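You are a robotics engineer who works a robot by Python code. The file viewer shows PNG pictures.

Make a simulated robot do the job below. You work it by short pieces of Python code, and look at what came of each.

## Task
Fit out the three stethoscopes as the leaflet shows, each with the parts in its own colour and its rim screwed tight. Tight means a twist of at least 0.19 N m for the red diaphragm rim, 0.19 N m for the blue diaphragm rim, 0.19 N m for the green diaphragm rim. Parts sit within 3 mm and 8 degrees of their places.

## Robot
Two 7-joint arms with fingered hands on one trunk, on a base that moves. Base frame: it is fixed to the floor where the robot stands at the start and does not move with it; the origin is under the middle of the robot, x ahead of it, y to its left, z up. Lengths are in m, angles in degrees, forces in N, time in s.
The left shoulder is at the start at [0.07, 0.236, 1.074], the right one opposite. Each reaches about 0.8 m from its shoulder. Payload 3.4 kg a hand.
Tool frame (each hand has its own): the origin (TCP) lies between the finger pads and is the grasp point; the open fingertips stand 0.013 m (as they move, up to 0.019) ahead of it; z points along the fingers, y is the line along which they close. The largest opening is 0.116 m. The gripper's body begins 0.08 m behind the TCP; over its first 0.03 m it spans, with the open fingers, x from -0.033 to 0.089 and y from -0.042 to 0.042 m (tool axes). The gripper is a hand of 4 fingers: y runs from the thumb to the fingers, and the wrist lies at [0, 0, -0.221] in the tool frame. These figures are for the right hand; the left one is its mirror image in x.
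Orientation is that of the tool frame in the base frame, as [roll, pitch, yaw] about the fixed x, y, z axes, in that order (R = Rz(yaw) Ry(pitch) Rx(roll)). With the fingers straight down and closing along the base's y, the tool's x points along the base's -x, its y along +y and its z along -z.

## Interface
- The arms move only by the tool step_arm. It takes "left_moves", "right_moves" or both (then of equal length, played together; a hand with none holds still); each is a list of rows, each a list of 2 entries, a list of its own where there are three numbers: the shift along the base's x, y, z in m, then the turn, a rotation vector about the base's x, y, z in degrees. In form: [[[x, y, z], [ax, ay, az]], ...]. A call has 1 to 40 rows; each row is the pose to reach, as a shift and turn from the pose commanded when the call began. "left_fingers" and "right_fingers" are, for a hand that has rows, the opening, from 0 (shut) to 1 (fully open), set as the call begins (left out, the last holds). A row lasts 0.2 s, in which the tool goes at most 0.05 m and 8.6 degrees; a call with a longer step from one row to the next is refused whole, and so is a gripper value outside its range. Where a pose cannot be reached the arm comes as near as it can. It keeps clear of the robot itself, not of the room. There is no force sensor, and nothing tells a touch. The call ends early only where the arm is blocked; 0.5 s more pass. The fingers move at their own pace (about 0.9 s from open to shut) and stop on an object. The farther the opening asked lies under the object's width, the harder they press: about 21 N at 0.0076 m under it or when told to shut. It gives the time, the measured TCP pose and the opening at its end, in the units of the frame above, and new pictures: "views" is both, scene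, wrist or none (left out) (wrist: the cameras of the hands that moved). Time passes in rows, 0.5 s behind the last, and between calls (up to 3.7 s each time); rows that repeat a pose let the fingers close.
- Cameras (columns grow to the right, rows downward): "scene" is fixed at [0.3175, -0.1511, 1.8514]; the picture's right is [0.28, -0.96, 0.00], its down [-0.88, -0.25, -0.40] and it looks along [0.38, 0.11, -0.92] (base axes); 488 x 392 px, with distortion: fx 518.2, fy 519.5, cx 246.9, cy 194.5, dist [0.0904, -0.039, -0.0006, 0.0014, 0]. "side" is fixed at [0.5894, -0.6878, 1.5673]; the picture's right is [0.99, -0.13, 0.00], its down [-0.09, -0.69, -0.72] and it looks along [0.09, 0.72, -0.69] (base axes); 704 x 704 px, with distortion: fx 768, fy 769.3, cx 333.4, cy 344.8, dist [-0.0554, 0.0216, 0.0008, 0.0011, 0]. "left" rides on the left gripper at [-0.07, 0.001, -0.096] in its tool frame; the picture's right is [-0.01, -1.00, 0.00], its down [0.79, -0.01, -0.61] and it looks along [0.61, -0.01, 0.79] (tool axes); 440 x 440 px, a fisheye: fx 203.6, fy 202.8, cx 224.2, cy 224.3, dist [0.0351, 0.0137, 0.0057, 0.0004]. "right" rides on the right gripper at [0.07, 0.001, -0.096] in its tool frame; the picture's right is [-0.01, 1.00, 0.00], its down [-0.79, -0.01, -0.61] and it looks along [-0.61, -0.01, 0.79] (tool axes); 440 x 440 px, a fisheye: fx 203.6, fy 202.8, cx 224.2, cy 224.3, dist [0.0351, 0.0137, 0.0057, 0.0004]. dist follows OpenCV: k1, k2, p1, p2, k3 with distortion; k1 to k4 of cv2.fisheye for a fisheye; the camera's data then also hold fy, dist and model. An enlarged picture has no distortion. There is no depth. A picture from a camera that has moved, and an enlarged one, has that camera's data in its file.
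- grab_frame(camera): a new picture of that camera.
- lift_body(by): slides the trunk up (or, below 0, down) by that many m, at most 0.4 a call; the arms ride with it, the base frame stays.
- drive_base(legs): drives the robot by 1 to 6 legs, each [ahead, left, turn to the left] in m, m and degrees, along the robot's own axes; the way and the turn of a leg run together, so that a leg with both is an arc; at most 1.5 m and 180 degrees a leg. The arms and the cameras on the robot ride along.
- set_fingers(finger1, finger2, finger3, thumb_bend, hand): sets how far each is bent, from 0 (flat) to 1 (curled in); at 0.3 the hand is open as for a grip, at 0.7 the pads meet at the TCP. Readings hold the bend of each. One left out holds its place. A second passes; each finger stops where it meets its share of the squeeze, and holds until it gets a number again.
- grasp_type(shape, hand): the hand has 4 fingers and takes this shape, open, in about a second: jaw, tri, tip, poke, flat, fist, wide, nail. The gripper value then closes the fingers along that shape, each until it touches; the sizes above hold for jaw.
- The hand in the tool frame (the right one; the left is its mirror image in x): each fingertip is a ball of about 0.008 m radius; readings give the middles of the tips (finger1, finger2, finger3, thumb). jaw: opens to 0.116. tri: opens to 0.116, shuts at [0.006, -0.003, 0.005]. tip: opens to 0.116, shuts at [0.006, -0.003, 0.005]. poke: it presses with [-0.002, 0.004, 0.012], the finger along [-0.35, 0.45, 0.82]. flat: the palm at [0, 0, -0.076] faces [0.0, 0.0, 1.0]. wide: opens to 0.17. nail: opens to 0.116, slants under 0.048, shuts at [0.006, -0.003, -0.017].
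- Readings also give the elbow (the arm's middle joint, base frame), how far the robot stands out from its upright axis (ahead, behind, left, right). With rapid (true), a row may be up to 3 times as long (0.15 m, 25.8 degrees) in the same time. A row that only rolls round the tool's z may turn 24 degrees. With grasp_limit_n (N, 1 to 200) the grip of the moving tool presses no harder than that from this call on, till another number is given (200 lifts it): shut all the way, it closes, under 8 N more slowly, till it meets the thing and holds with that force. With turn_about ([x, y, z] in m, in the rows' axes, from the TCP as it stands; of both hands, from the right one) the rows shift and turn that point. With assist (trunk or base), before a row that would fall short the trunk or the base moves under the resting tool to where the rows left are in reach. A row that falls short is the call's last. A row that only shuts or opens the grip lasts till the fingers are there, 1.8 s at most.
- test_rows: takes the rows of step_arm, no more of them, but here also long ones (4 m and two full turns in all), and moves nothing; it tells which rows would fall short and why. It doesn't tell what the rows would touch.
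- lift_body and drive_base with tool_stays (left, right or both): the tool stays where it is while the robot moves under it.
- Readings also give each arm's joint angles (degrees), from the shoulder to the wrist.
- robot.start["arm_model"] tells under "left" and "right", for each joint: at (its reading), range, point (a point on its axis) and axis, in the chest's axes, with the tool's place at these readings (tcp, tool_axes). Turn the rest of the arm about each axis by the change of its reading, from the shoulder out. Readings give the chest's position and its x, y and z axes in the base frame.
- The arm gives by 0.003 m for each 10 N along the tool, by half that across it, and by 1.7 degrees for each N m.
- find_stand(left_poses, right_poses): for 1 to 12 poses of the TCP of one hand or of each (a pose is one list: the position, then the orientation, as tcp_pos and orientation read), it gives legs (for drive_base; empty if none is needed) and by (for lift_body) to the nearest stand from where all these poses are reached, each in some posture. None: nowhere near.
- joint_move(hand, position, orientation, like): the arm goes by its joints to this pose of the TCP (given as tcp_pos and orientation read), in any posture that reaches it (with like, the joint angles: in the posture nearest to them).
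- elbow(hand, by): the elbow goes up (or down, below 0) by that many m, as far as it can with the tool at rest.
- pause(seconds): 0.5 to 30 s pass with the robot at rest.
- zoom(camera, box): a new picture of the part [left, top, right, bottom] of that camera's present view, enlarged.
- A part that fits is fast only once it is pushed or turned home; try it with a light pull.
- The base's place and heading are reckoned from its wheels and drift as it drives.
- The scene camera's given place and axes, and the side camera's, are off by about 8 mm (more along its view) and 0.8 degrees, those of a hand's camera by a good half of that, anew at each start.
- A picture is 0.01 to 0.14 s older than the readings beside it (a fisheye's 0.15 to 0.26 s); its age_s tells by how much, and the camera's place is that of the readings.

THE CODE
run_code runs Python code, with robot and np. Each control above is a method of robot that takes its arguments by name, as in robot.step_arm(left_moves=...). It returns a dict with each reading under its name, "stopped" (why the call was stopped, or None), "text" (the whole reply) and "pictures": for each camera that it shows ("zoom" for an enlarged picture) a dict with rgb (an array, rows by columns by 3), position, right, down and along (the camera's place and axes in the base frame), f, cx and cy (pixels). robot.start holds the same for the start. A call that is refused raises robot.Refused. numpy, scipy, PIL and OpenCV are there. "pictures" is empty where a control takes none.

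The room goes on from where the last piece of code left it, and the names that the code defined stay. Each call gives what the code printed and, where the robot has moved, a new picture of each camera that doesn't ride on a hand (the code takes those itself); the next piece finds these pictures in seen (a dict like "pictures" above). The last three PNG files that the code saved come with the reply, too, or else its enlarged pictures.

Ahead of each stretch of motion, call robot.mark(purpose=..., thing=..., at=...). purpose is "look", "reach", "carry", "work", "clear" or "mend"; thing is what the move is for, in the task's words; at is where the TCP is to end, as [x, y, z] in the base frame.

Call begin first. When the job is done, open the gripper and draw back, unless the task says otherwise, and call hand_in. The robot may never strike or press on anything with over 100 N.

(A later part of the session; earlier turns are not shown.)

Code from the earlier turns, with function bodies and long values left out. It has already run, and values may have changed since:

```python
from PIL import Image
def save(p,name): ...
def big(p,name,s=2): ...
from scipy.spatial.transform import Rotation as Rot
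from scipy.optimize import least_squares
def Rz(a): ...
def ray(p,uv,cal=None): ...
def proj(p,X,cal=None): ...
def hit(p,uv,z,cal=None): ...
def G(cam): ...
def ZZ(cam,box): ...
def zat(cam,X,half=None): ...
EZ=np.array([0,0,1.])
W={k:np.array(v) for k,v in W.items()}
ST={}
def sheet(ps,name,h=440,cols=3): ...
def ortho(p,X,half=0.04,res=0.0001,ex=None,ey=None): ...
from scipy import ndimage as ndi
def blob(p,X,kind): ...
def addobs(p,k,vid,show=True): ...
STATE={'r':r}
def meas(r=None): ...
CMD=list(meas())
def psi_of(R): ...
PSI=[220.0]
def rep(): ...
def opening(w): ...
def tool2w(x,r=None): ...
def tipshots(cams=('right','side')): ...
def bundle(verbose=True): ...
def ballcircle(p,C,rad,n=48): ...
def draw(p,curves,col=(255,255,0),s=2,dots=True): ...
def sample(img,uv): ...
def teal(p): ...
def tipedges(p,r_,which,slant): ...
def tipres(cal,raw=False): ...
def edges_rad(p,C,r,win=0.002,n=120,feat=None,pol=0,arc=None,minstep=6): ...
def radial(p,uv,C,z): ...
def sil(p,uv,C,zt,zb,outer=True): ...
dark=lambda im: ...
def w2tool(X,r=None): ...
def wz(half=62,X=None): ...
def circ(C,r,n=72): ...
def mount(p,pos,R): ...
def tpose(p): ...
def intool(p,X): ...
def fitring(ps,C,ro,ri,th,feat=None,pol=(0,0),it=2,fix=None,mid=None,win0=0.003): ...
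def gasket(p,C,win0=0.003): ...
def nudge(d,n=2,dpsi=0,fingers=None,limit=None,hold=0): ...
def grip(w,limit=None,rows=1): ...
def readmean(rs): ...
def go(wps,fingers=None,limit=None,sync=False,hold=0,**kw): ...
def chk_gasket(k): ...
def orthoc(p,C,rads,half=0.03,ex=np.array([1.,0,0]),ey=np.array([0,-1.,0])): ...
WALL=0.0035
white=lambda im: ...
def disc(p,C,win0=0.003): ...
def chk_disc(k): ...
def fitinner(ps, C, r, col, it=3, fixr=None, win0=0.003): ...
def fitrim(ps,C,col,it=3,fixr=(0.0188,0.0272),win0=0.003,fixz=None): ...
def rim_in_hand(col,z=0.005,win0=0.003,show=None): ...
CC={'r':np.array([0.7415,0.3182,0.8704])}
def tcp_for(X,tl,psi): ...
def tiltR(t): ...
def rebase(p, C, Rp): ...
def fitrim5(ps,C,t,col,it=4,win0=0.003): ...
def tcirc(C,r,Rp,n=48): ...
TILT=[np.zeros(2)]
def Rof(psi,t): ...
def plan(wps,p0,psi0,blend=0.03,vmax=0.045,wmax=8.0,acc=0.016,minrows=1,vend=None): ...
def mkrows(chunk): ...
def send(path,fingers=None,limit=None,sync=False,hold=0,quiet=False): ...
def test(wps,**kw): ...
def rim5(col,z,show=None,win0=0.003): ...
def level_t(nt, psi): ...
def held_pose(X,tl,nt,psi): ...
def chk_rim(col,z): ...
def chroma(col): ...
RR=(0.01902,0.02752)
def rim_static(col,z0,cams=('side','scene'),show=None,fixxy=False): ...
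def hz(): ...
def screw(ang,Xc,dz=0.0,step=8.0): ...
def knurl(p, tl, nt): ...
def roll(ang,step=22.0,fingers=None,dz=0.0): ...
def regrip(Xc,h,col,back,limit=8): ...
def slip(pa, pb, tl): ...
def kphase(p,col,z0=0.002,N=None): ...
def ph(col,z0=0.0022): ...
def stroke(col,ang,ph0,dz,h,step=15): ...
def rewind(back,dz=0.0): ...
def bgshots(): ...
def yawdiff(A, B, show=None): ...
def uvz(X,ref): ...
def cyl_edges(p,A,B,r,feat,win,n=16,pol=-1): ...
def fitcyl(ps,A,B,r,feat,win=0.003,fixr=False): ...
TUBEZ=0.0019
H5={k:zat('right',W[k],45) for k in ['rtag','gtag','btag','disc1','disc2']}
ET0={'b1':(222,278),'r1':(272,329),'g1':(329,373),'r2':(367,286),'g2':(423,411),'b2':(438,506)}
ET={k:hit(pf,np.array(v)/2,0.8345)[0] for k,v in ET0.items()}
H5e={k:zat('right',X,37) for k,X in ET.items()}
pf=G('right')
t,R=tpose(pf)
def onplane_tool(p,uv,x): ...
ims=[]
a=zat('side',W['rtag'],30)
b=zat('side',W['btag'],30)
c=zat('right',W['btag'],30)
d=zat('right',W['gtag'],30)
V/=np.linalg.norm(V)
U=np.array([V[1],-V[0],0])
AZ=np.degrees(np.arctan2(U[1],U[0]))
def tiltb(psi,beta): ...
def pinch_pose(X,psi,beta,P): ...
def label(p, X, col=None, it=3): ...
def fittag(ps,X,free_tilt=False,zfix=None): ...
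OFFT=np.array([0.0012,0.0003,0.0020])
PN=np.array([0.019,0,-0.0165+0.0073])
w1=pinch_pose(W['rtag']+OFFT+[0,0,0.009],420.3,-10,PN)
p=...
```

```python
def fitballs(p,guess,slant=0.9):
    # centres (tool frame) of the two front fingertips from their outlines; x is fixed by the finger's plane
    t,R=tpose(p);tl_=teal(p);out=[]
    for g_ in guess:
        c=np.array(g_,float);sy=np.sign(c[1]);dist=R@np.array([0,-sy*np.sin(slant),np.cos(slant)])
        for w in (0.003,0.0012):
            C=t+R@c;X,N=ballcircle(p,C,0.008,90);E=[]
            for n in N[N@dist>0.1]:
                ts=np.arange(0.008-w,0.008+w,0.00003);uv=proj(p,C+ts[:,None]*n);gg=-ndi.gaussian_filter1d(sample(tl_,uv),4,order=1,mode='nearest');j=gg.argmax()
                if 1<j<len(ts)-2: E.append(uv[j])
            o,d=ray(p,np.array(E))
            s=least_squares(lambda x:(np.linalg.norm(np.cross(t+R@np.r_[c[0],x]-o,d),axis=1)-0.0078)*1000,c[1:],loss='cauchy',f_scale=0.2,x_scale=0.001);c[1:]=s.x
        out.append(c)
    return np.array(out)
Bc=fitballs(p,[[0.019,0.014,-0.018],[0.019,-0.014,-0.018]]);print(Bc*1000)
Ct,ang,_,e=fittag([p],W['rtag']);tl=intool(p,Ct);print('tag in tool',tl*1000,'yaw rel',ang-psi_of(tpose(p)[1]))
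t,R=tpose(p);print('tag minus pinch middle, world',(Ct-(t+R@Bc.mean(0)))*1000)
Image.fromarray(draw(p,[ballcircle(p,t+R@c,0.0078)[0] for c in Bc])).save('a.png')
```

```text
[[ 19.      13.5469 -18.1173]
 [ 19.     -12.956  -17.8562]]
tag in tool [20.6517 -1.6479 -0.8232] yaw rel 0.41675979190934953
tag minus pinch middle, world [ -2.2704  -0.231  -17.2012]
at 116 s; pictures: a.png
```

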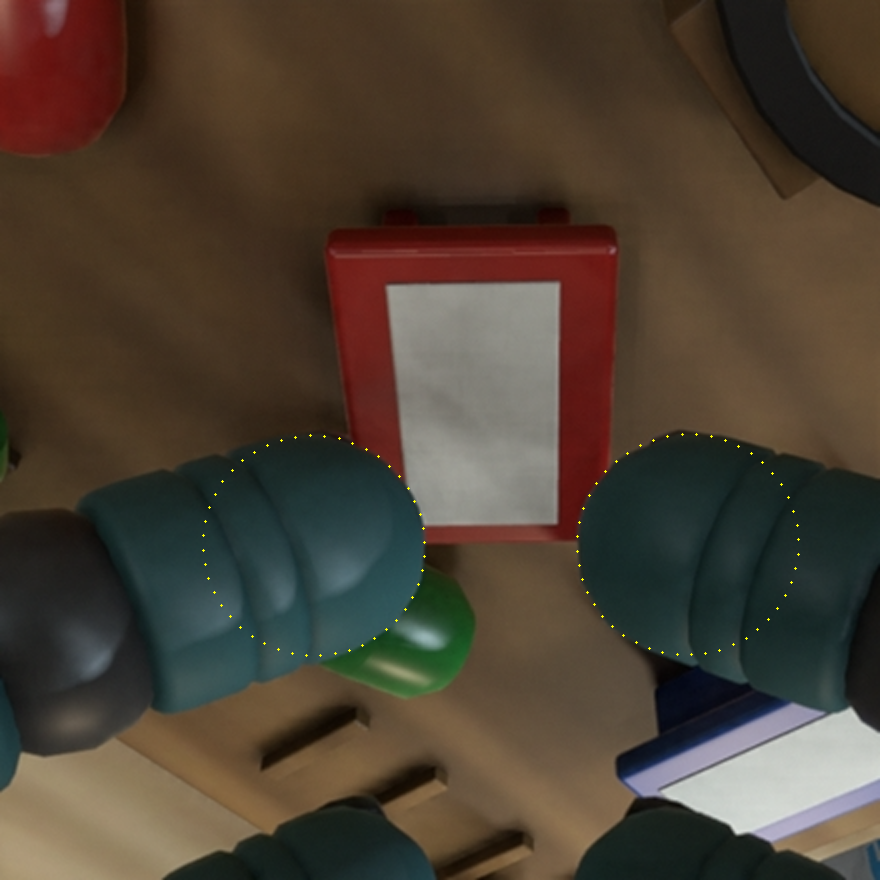

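```python
def tag_in_hand(X,show=None):
    p=zat('right',X,62);Ct,ang,tt,e=fittag([p],X,free_tilt=True);t,R=tpose(p);tl=intool(p,Ct)
    Rt=tiltR(tt)@Rz(ang); ax=Rt[:,0]@R; ax*=np.sign(ax[0]); nt=Rt[:,2]@R
    print('tag',Ct.round(4),'tool',(tl*1000).round(2),'axis(tool)',np.degrees(ax[1:]).round(1),'normal(tool)',np.degrees(nt[:2]).round(1),'world tilt',tt.round(1),'res %.3f'%e)
    if show: big(p,show,2)
    return p,tl,ax,nt
c=CMD[0].copy();d=np.array([-0.0023,-0.0002,0])
send([(c+d+[0,0,-z],PSI[0]) for z in (0.003,0.0075,0.0098)])
p,tl,ax,nt=tag_in_hand(W['rtag']+[0.001,0,0])
grip(0,5)
p1,tl,ax,nt=tag_in_hand(W['rtag']+[0.001,0,0])
robot.mark(purpose='carry',thing='red name tag to the red tube',at=(W['rch']-U*0.103+[0,0,0.004]).tolist())
nudge([0,0,0.008],n=2);print(np.array(STATE['r']['right_fingertips'])*1000)
p2,tl,ax,nt=tag_in_hand(tool2w(tl)[0])
sheet([p,p1,p2,zat('side',W['rtag']+[0,0,0.01],40)],'a.png',800,2)
```

```text
t 117.0 tcp [ 0.6695 -0.2572  0.8357] err mm [-0.4  0.2 -1.7] rot [-0.11 -0.39 -0.23] w 0.0126 q [  29.  116.  -81.  115.  -91.   46. -106.] elb [ 0.53 -0.32  1.3 ]
tag [ 0.6832 -0.241   0.8403] tool [19.95  1.74 -8.32] axis(tool) [-0.3 -9.7] normal(tool) [-9.7  0.4] world tilt [-0.2  0.2] res 0.021
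t 118.2 tcp [ 0.6695 -0.2569  0.8352] err mm [-0.4  0.5 -2.2] rot [-0.02 -0.44 -0.23] w 0.0024 q [  29.  116.  -81.  115.  -91.   46. -106.] elb [ 0.53 -0.32  1.3 ]
[[ 18.8   6.5 -18.8]
 [-19.1   7.1 -18.2]
 [-18.7  -7.2 -18. ]
 [ 19.1  -9.7 -18.6]] None
tag [ 0.6841 -0.2375  0.8407] tool [23.07  0.81 -9.77] axis(tool) [ -0.2 -12.5] normal(tool) [-12.5  -0.1] world tilt [ 2.  -1.7] res 0.018
t 119.1 tcp [ 0.6701 -0.2574  0.8441] err mm [ 0.2 -0.  -1.3] rot [-0.11 -0.39 -0.23] w 0.0 q [  29.  117.  -81.  116.  -90.   47. -107.] elb [ 0.52 -0.32  1.3 ]
[[ 19.2   4.8 -19.1]
 [-18.2   6.3 -17.6]
 [-19.9  -6.  -17.5]
 [ 18.4  -8.1 -18.7]]
tag [ 0.6881 -0.2373  0.8423] tool [25.55  5.12 -2.48] axis(tool) [ 0.8 -6.4] normal(tool) [-6.4 -0.3] world tilt [-3.4  1.2] res 0.029
at 119 s; pictures: scene, side, a.png
```

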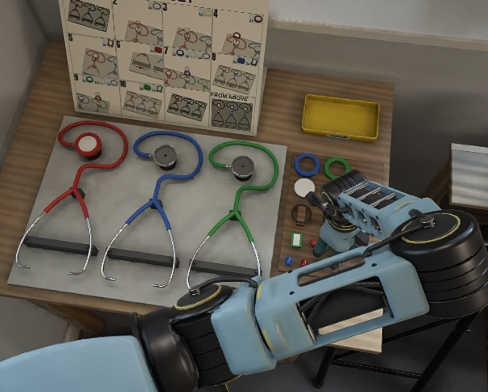

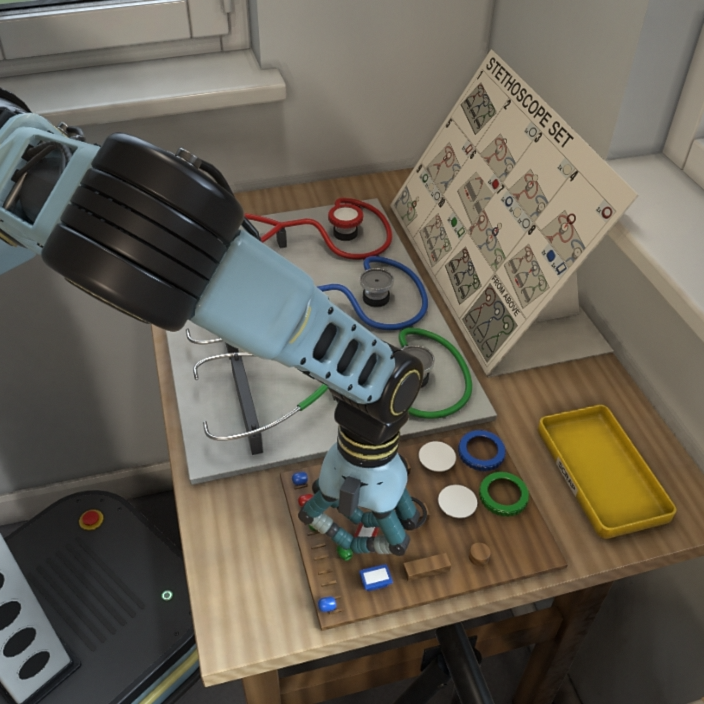

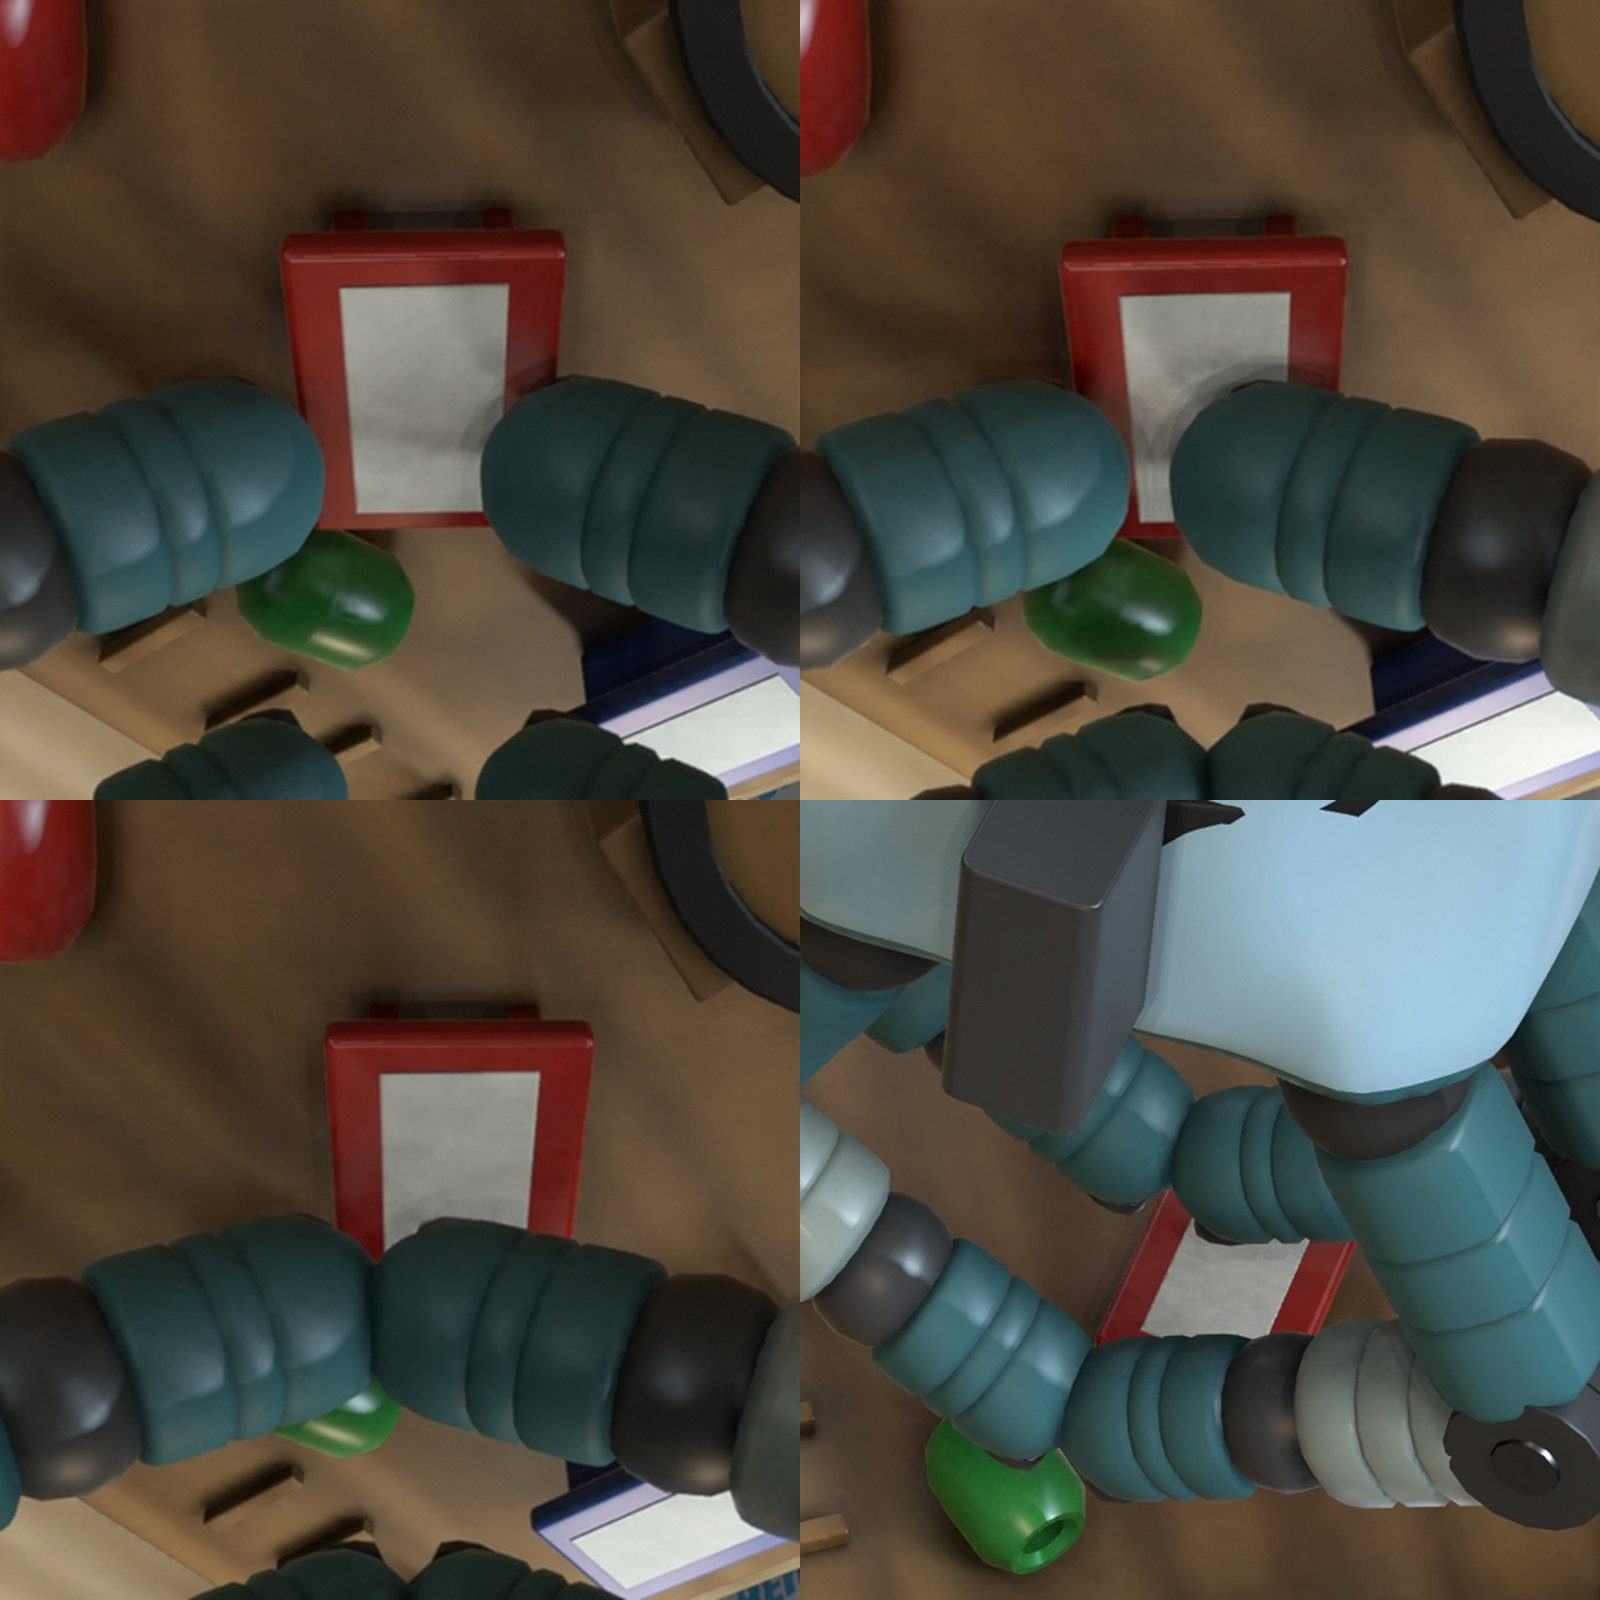

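```python
robot.mark(purpose='mend',thing='red name tag',at=(CMD[0]+[0.003,0,-0.008]).tolist())
def tag_vs_pinch(X,show=None,yb=0.017):
    p=zat('right',X,66);t,R=tpose(p);Ct,ang,_,e=fittag([p],X)
    Bc=fitballs(p,[[0.019,yb,-0.018],[0.019,-yb,-0.018]]);d=Ct-(t+R@Bc.mean(0));dy=(ang-psi_of(R)+90)%180-90
    print('balls',(Bc*1000).round(1).tolist(),'tag',Ct.round(4),'tag-pinch world',(d*1000).round(2),'lateral %.2f'%(d@R[:,1]*1000),'yaw %.1f'%dy,'res %.3f'%e)
    if show: big(p,show,2)
    return d,dy,Ct,p
nudge([0.002,-0.0015,0],n=1,fingers=opening(0.019),hold=1)
d,dy,Ct,p=tag_vs_pinch(np.array([0.685,-0.240,0.842]),'a.png',0.0175)
x=fittag([zat('side',Ct,30)],Ct,zfix=0.8419);print(x)
```

```text
t 120.0 tcp [ 0.6714 -0.2573  0.8438] err mm [-0.5  1.6 -1.6] rot [-0.11 -0.39 -0.23] w 0.0194 q [  29.  117.  -81.  116.  -90.   46. -108.] elb [ 0.52 -0.32  1.3 ]
balls [[19.0, 15.7, -18.3], [19.0, -16.6, -17.7]] tag [ 0.6855 -0.2405  0.8416] tag-pinch world [  3.68  -1.92 -16.86] lateral 4.07 yaw -0.4 res 0.011
(array([ 0.6845, -0.2412,  0.8419]), np.float64(59.76918006544295), array([ 0., -0.]), np.float64(0.020183113303577055))
at 120 s; pictures: scene, side, a.png
```

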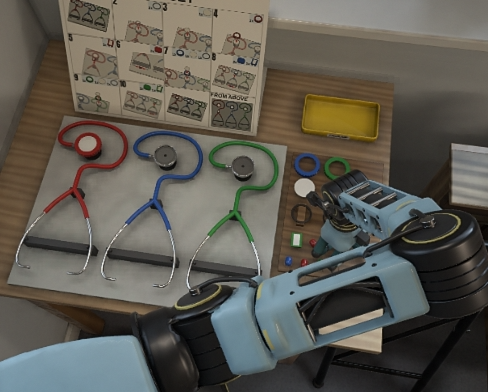

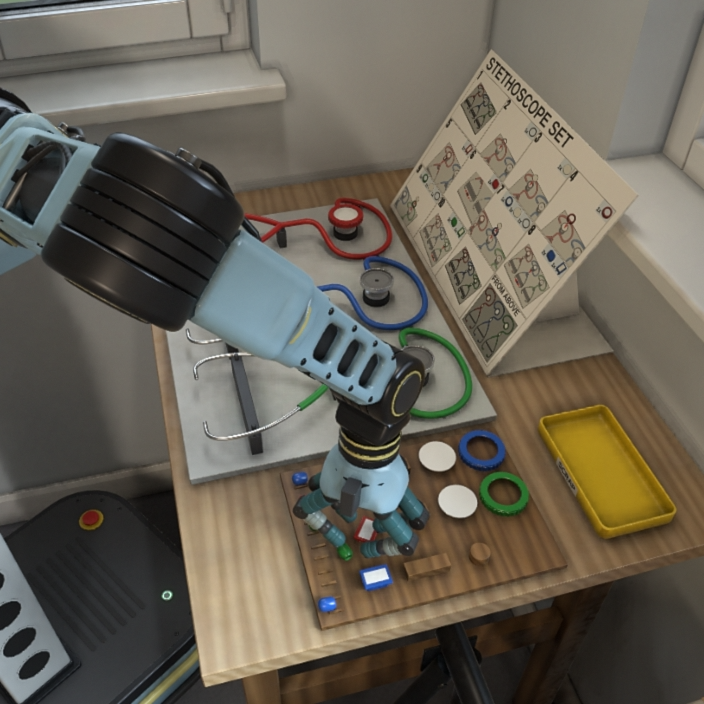

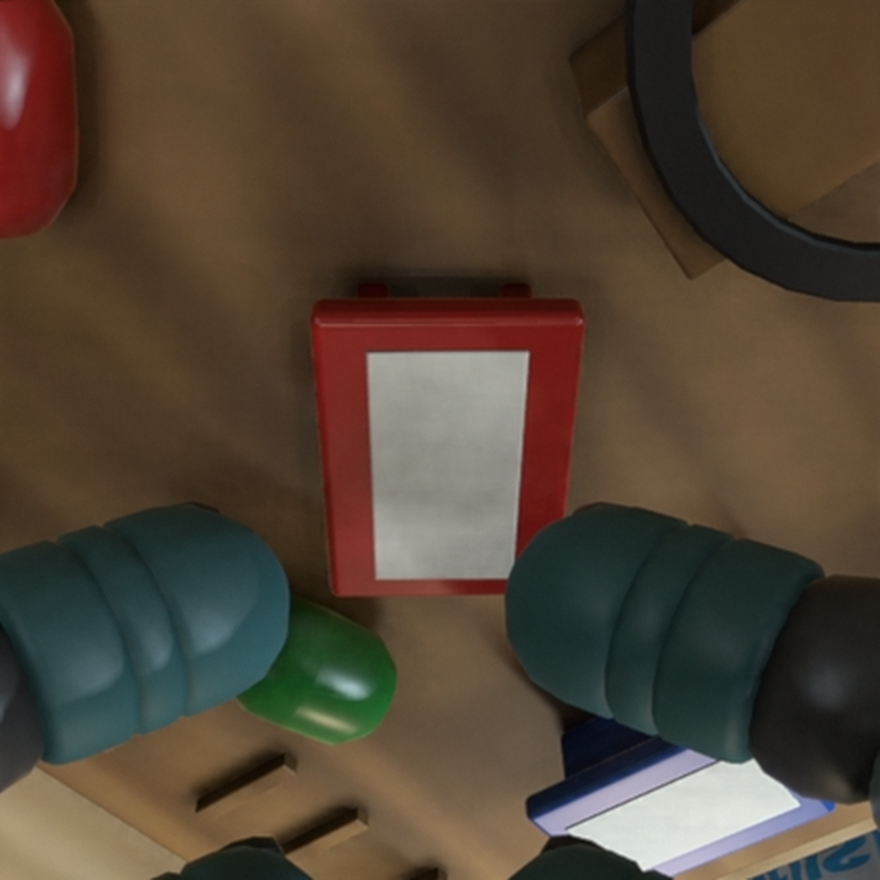

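```python
c=CMD[0].copy();dd=np.r_[d[:2],0]
send([(c+dd+[0,0,-z],PSI[0]) for z in (0.002,0.007,0.0099)])
d,dy,Ct,p=tag_vs_pinch(Ct,'a.png',0.0165)
```

```text
t 121.2 tcp [ 0.674  -0.2608  0.835 ] err mm [-1.6 -0.  -0.5] rot [-0.11 -0.39 -0.23] w 0.0197 q [  29.  116.  -81.  114.  -90.   46. -108.] elb [ 0.53 -0.31  1.3 ]
balls [[19.0, 17.4, -18.1], [19.0, -17.4, -17.6]] tag [ 0.6853 -0.2412  0.8414] tag-pinch world [ 0.13  0.66 -7.19] lateral -0.25 yaw -0.3 res 0.013
at 121 s; pictures: scene, side, a.png
```

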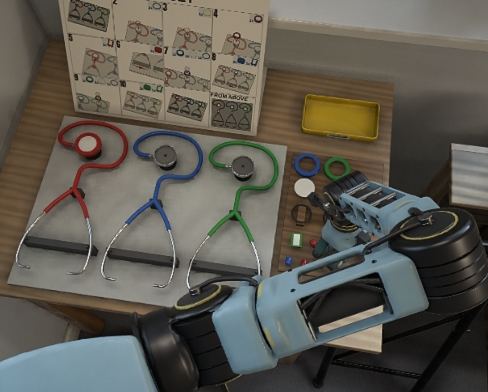

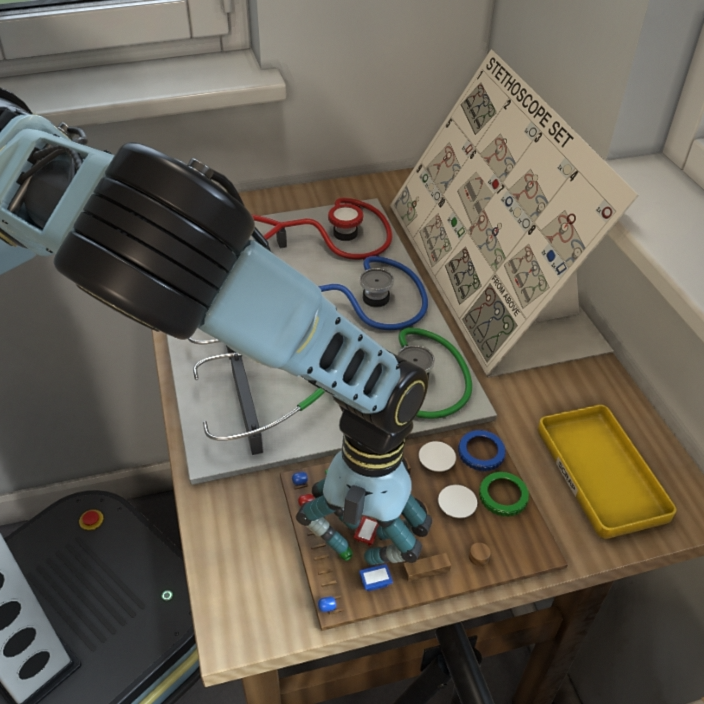

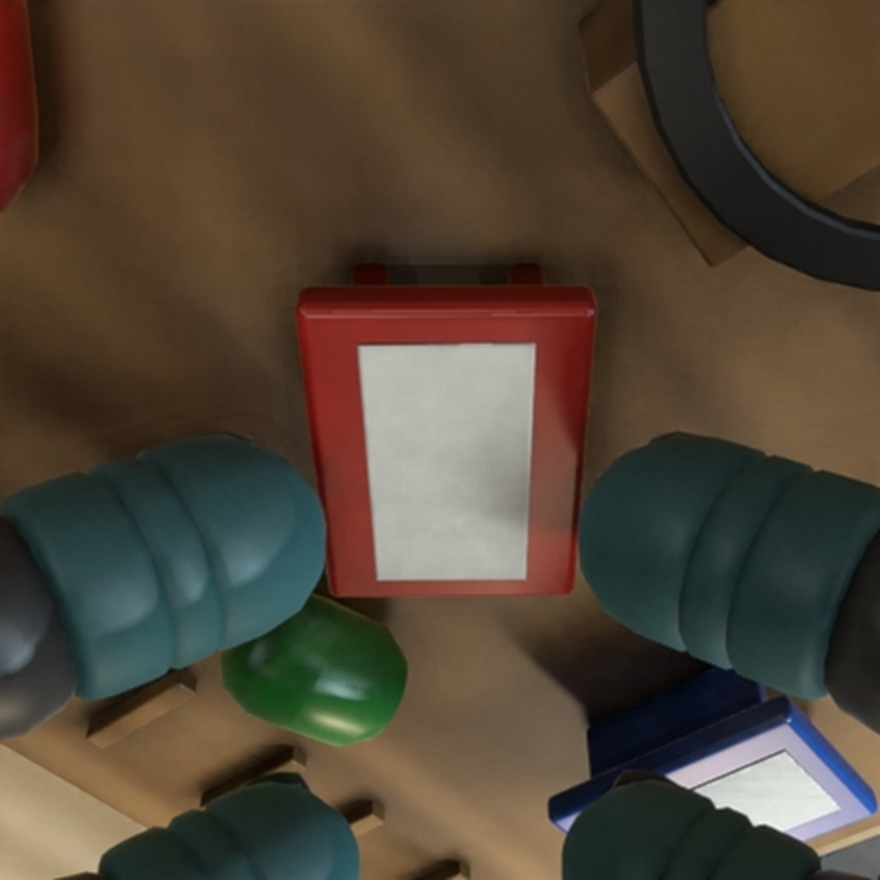

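```python
grip(0,5)
p1,tl,ax,nt=tag_in_hand(Ct)
robot.mark(purpose='carry',thing='red name tag to the red tube',at=(W['rch']-U*0.103+[0,0,0.004]).tolist())
nudge([0,0,0.008],n=2);print(np.array(STATE['r']['right_fingertips'])*1000)
p2,tl,ax,nt=tag_in_hand(tool2w(tl)[0])
sheet([p1,p2,zat('side',Ct+[0,0,0.01],40)],'a.png',660,3)
```

```text
t 122.3 tcp [ 0.6739 -0.2607  0.8354] err mm [-1.7  0.1 -0.1] rot [-0.02 -0.44 -0.23] w 0.007 q [  29.  116.  -81.  114.  -90.   46. -108.] elb [ 0.53 -0.32  1.3 ]
[[ 19.   14.1 -17.4]
 [-18.7   6.7 -16.4]
 [-19.1  -6.  -16.4]
 [ 19.1 -13.9 -18.3]] None
tag [ 0.685  -0.2408  0.8416] tool [ 21.11  -0.54 -10.69] axis(tool) [ 0.1 -9.7] normal(tool) [-9.7  0.1] world tilt [-0.2 -0.1] res 0.016
t 123.3 tcp [ 0.6743 -0.2609  0.8405] err mm [-1.3 -0.1 -3. ] rot [-0.11 -0.39 -0.23] w 0.0075 q [  29.  117.  -81.  115.  -90.   46. -108.] elb [ 0.52 -0.32  1.3 ]
[[ 19.3  13.1 -17.3]
 [-18.2   7.3 -18.2]
 [-18.9  -6.8 -17.3]
 [ 19.1 -13.9 -18.3]]
tag [ 0.6853 -0.2401  0.8471] tool [ 21.12  -0.48 -10.81] axis(tool) [ 0.  -9.2] normal(tool) [-9.2  0.4] world tilt [-0.5  0.4] res 0.014
at 123 s; pictures: scene, side, a.png
```

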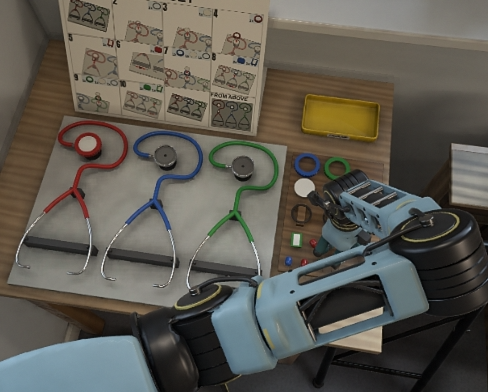

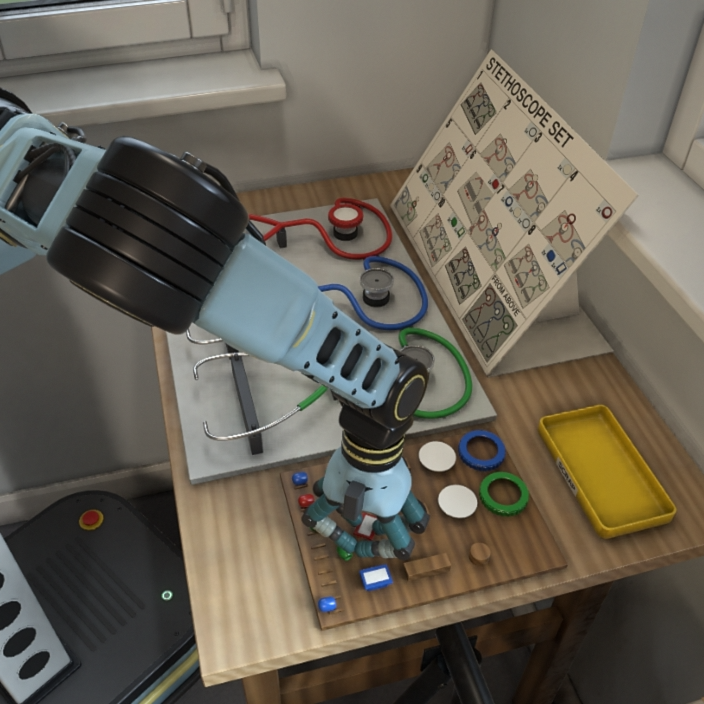

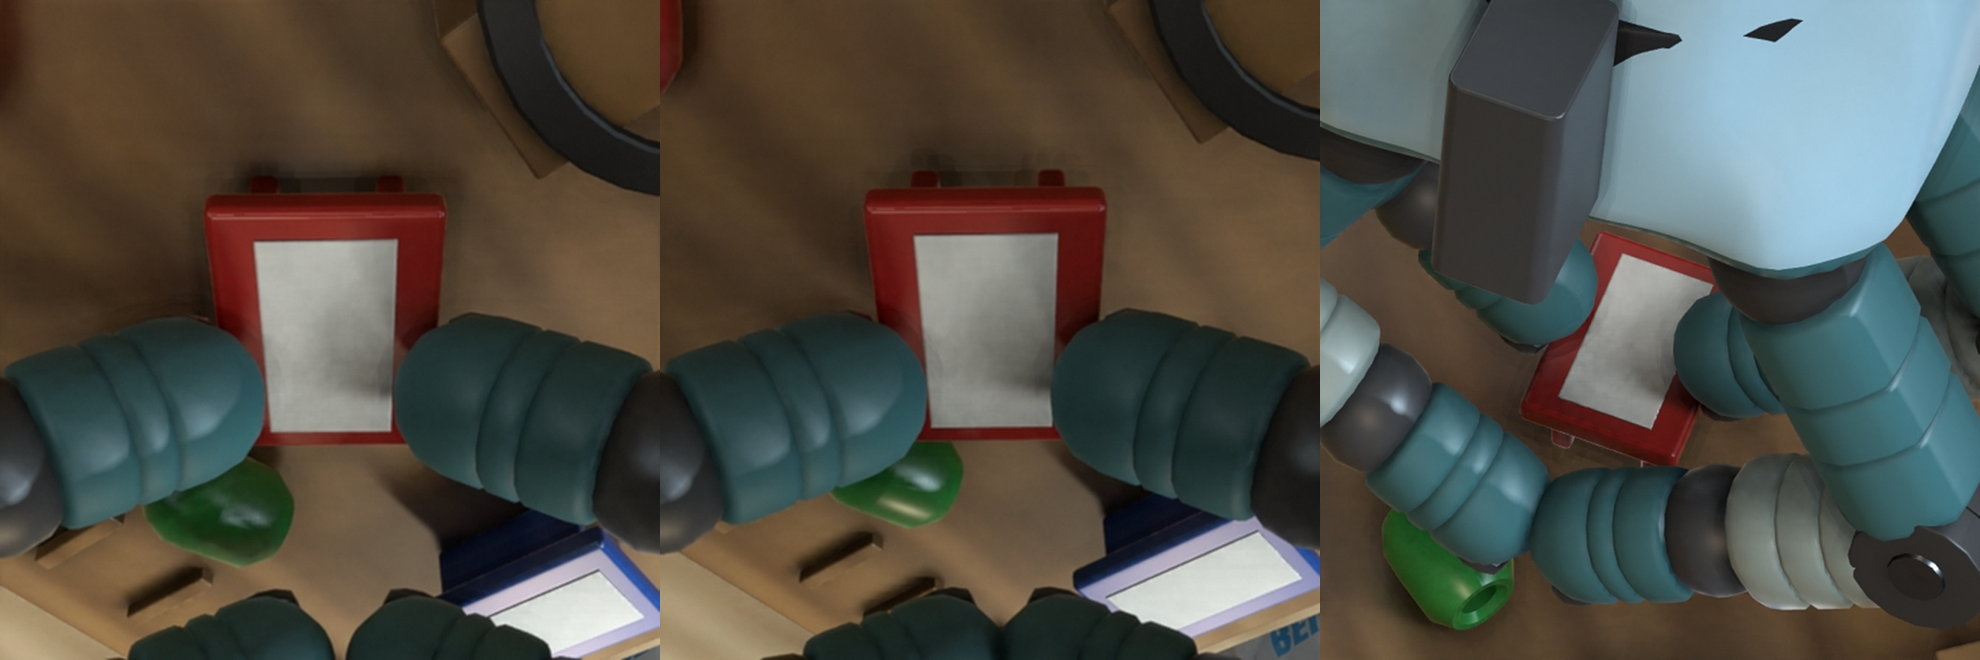

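```python
OFF={'r':CC['r']-W['rch']-[0,0,WALL]};print(OFF)
TAGU=0.0838;TAGZ=0.0095
def tag_home(col): return W[col+'ch']-U*TAGU+[0,0,TAGZ]
def chk_tag(col,tl,show='a.png'):
    X=tool2w(tl)[0];p,tl,ax,nt=tag_in_hand(X);t,R=tpose(p);Ct=t+R@tl;C=W[col+'ch']
    H=tag_home(col);ps=zat('side',H,36);sc=zat('scene',H,26)
    # the tube in the hand picture, on either side of the tag
    o=Ct-H;o[2]=0
    a,b,r_,e=fitcyl([p],C-U*0.075+EZ*TUBEZ+o*0,C-U*0.067+EZ*TUBEZ+o*0,0.00433,chroma(col),0.003,fixr=True)
    print('hand: tag-home',uvz(Ct,H).round(2),'tube',uvz(a,C).round(2),uvz(b,C).round(2),'res %.2f'%e,'yaw',round(np.degrees(np.arctan2((R@ax)[1],(R@ax)[0]))-AZ,1))
    try:
        Cs,ang,_,e=fittag([ps],Ct,zfix=Ct[2]);print('side (same z): tag-home',uvz(Cs,H).round(2),'yaw %.1f'%(ang-AZ),'res %.3f'%e)
    except Exception as ex: print(ex)
    sheet([p,ps,sc.copy()],show,700,2);return p,ps,sc,tl
w1=pinch_pose(tag_home('r')+OFF['r']+[0,0,0.014],AZ+360,-9.3,tl)
wps=[(CMD[0]+[0,0.01,0.055],PSI[0]-3,TILT[0]),(w1[0]+[0,0,0.022],w1[1],w1[2]),w1]
if test(wps,acc=0.012):
    go(wps,acc=0.012,vend=0.006);p,ps,sc,tl=chk_tag('r',tl)
```

```text
{'r': array([0.0005, 0.0007, 0.0014])}
17 every row is in reach
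t 128.1 tcp [0.6351 0.3042 0.8824] err mm [-0.9  0.1 -0.7] rot [-0.09 -0.11 -0.13] w 0.0066 q [  58.   19.  -60.   74. -115.   99.  -12.] elb [0.61 0.01 1.08]
tag [0.6588 0.3067 0.8896] tool [ 22.2    0.13 -10.52] axis(tool) [ 0.2 -6.9] normal(tool) [-6.9  1.5] world tilt [1.2 2.4] res 0.016
hand: tag-home [ 0.99 -0.14 14.55] tube [-75.    -0.38   7.51] [-67.    -0.46   7.89] res 0.03 yaw -0.2
side (same z): tag-home [ 9.41  0.5  14.55] yaw 130.6 res 0.203
at 128 s; pictures: scene, side, a.png
```

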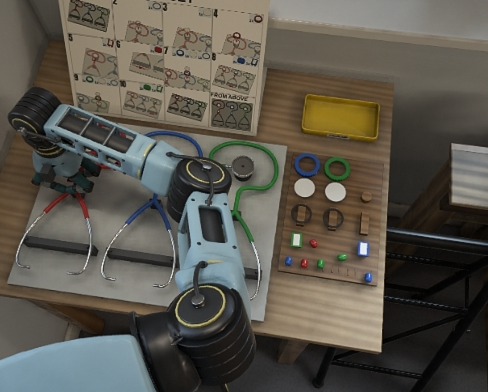

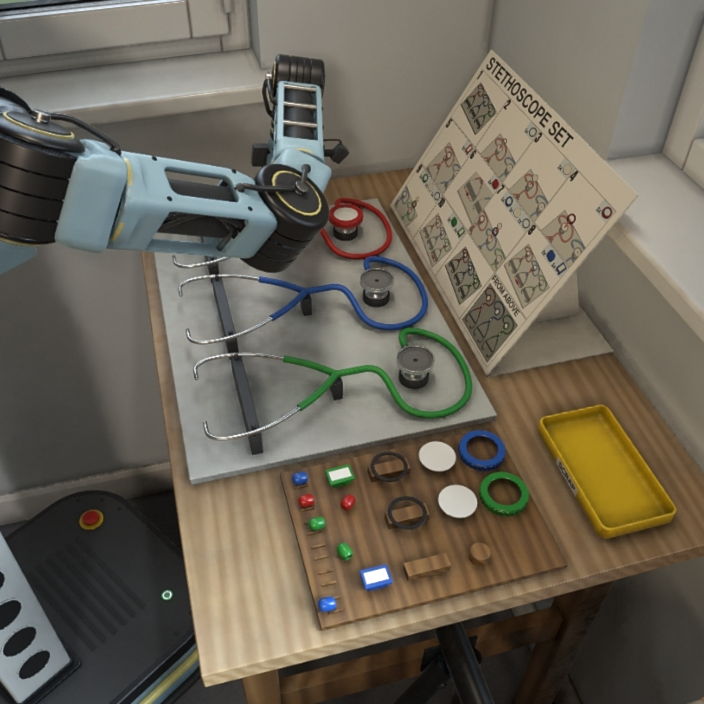

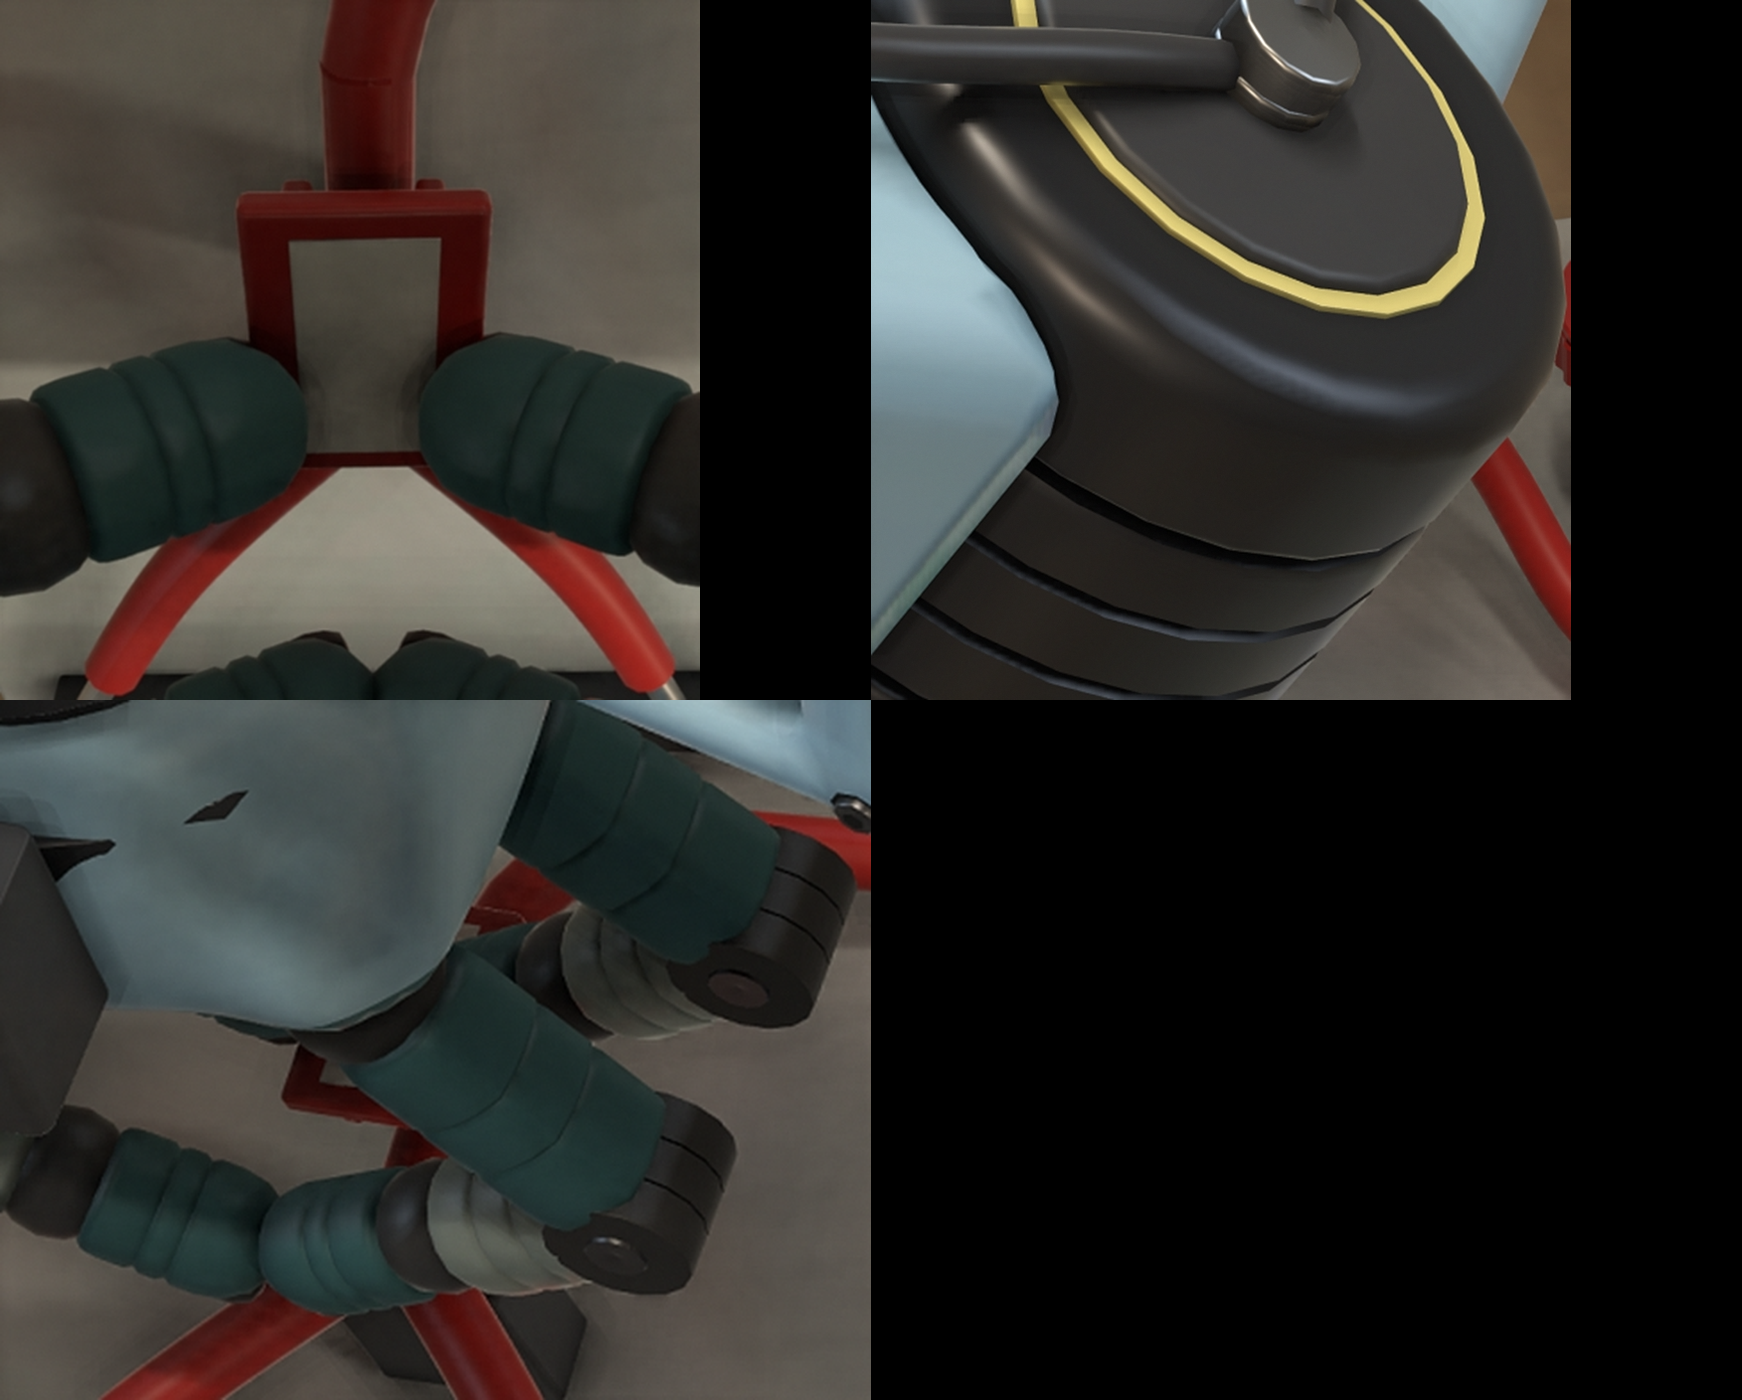

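```python
def reg_by_rim(col,h=0.0019):
    Xr=W[col+'ch']+[0,0,WALL+h];q=zat('right',Xr,62);x,e=fitrim([q],Xr,col,fixr=RR);print('rim in hand picture minus known',uvz(x[:3],Xr).round(2),'res %.2f'%e);return Xr-x[:3],q
off,q=reg_by_rim('r')
t,R=tpose(p);Ct=t+R@tl;print('tag-home, registered',uvz(Ct+off,tag_home('r')))
X=W['rch']-U*0.085+[0,0,TUBEZ+0.003]
sheet([orthoc(ST['rY','scene'],X,(0.0001,),0.035,-V,-U),orthoc(ST['rY','side'],X,(0.0001,),0.035,-V,-U),orthoc(zat('right',X,80),X-off,(0.0001,),0.035,-V,-U),q],'a.png',700,2)
```

```text
rim in hand picture minus known [ 0.75 -0.25  0.51] res 0.00
tag-home, registered [ 0.2332  0.1043 14.0345]
at 128 s; pictures: a.png
```

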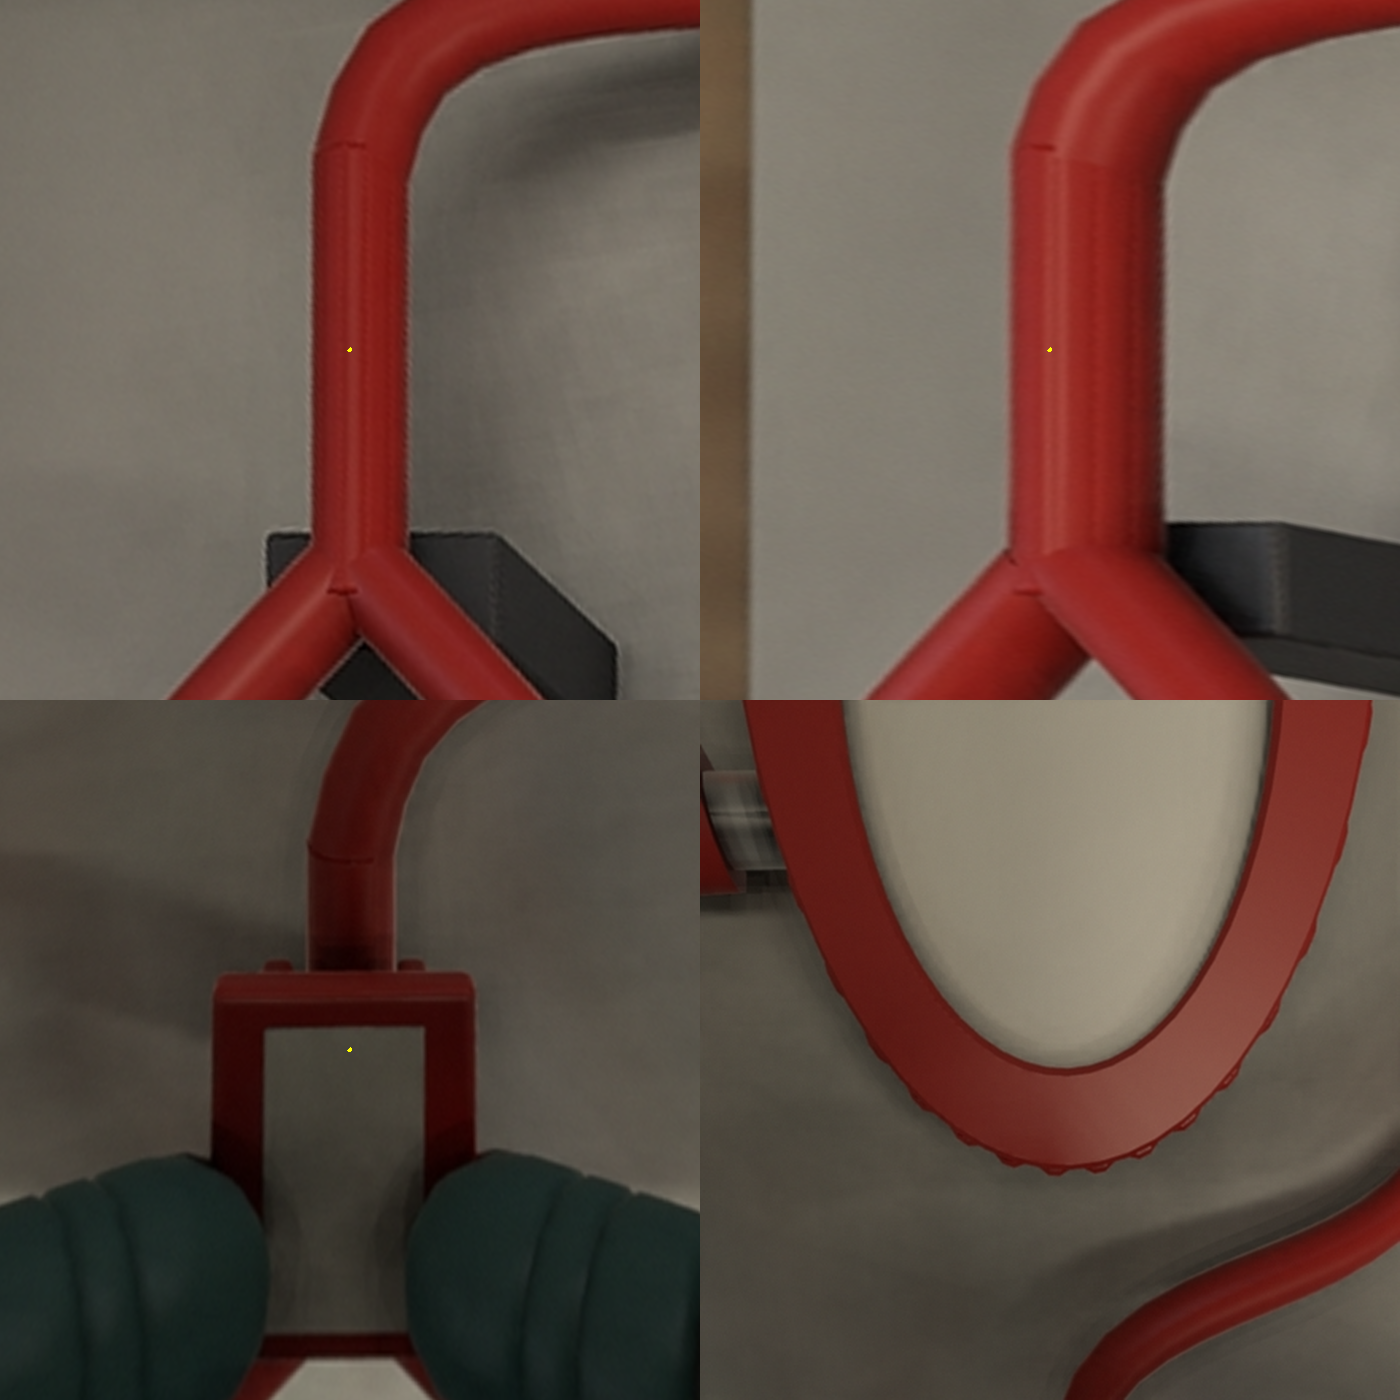

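```python
def retilt(tl,dt):
    # command pose with the tool tilted by dt (base x,y) about the held point tl
    X=CMD[0]+CMD[1]@tl; t=TILT[0]+dt; return X-Rof(PSI[0],t)@tl,t
c,t_=retilt(tl,-np.array([1.2,2.4]));dd=-U*0.0004-V*0.0003
send([(c+dd+[0,0,-z],PSI[0],t_) for z in (0.0015,0.005,0.009,0.0125,0.0148)])
def tag_state(col,tl,show='a.png'):
    X=tool2w(tl)[0];p,tl,ax,nt=tag_in_hand(X);t,R=tpose(p);off,q=reg_by_rim(col)
    print('tag-home, registered',uvz(t+R@tl+off,tag_home(col)).round(2),np.round(np.array(STATE['r']['right_fingertips'])*1000,1).tolist())
    if show: big(p,show,2)
    return tl,p
tl,p=tag_state('r',tl)
```

```text
t 129.7 tcp [0.6348 0.3045 0.8686] err mm [-1.2  0.9  1.2] rot [-0.28 -0.11 -0.01] w 0.0065 q [  58.   18.  -62.   73. -117.   98.  -11.] elb [0.61 0.01 1.08]
tag [0.66   0.3056 0.874 ] tool [24.33  2.44 -9.24] axis(tool) [ 0.3 -2.4] normal(tool) [ -2.2 -14.7] world tilt [-16.9   2.4] res 0.164
rim in hand picture minus known [ 0.63  1.01 -0.99] res 0.00
tag-home, registered [ 1.37 -2.45 -0.08] [[18.9, 9.9, -18.7], [-18.2, 7.3, -18.2], [-19.1, -6.4, -17.3], [18.3, -11.0, -20.0]]
at 130 s; pictures: scene, side, a.png
```

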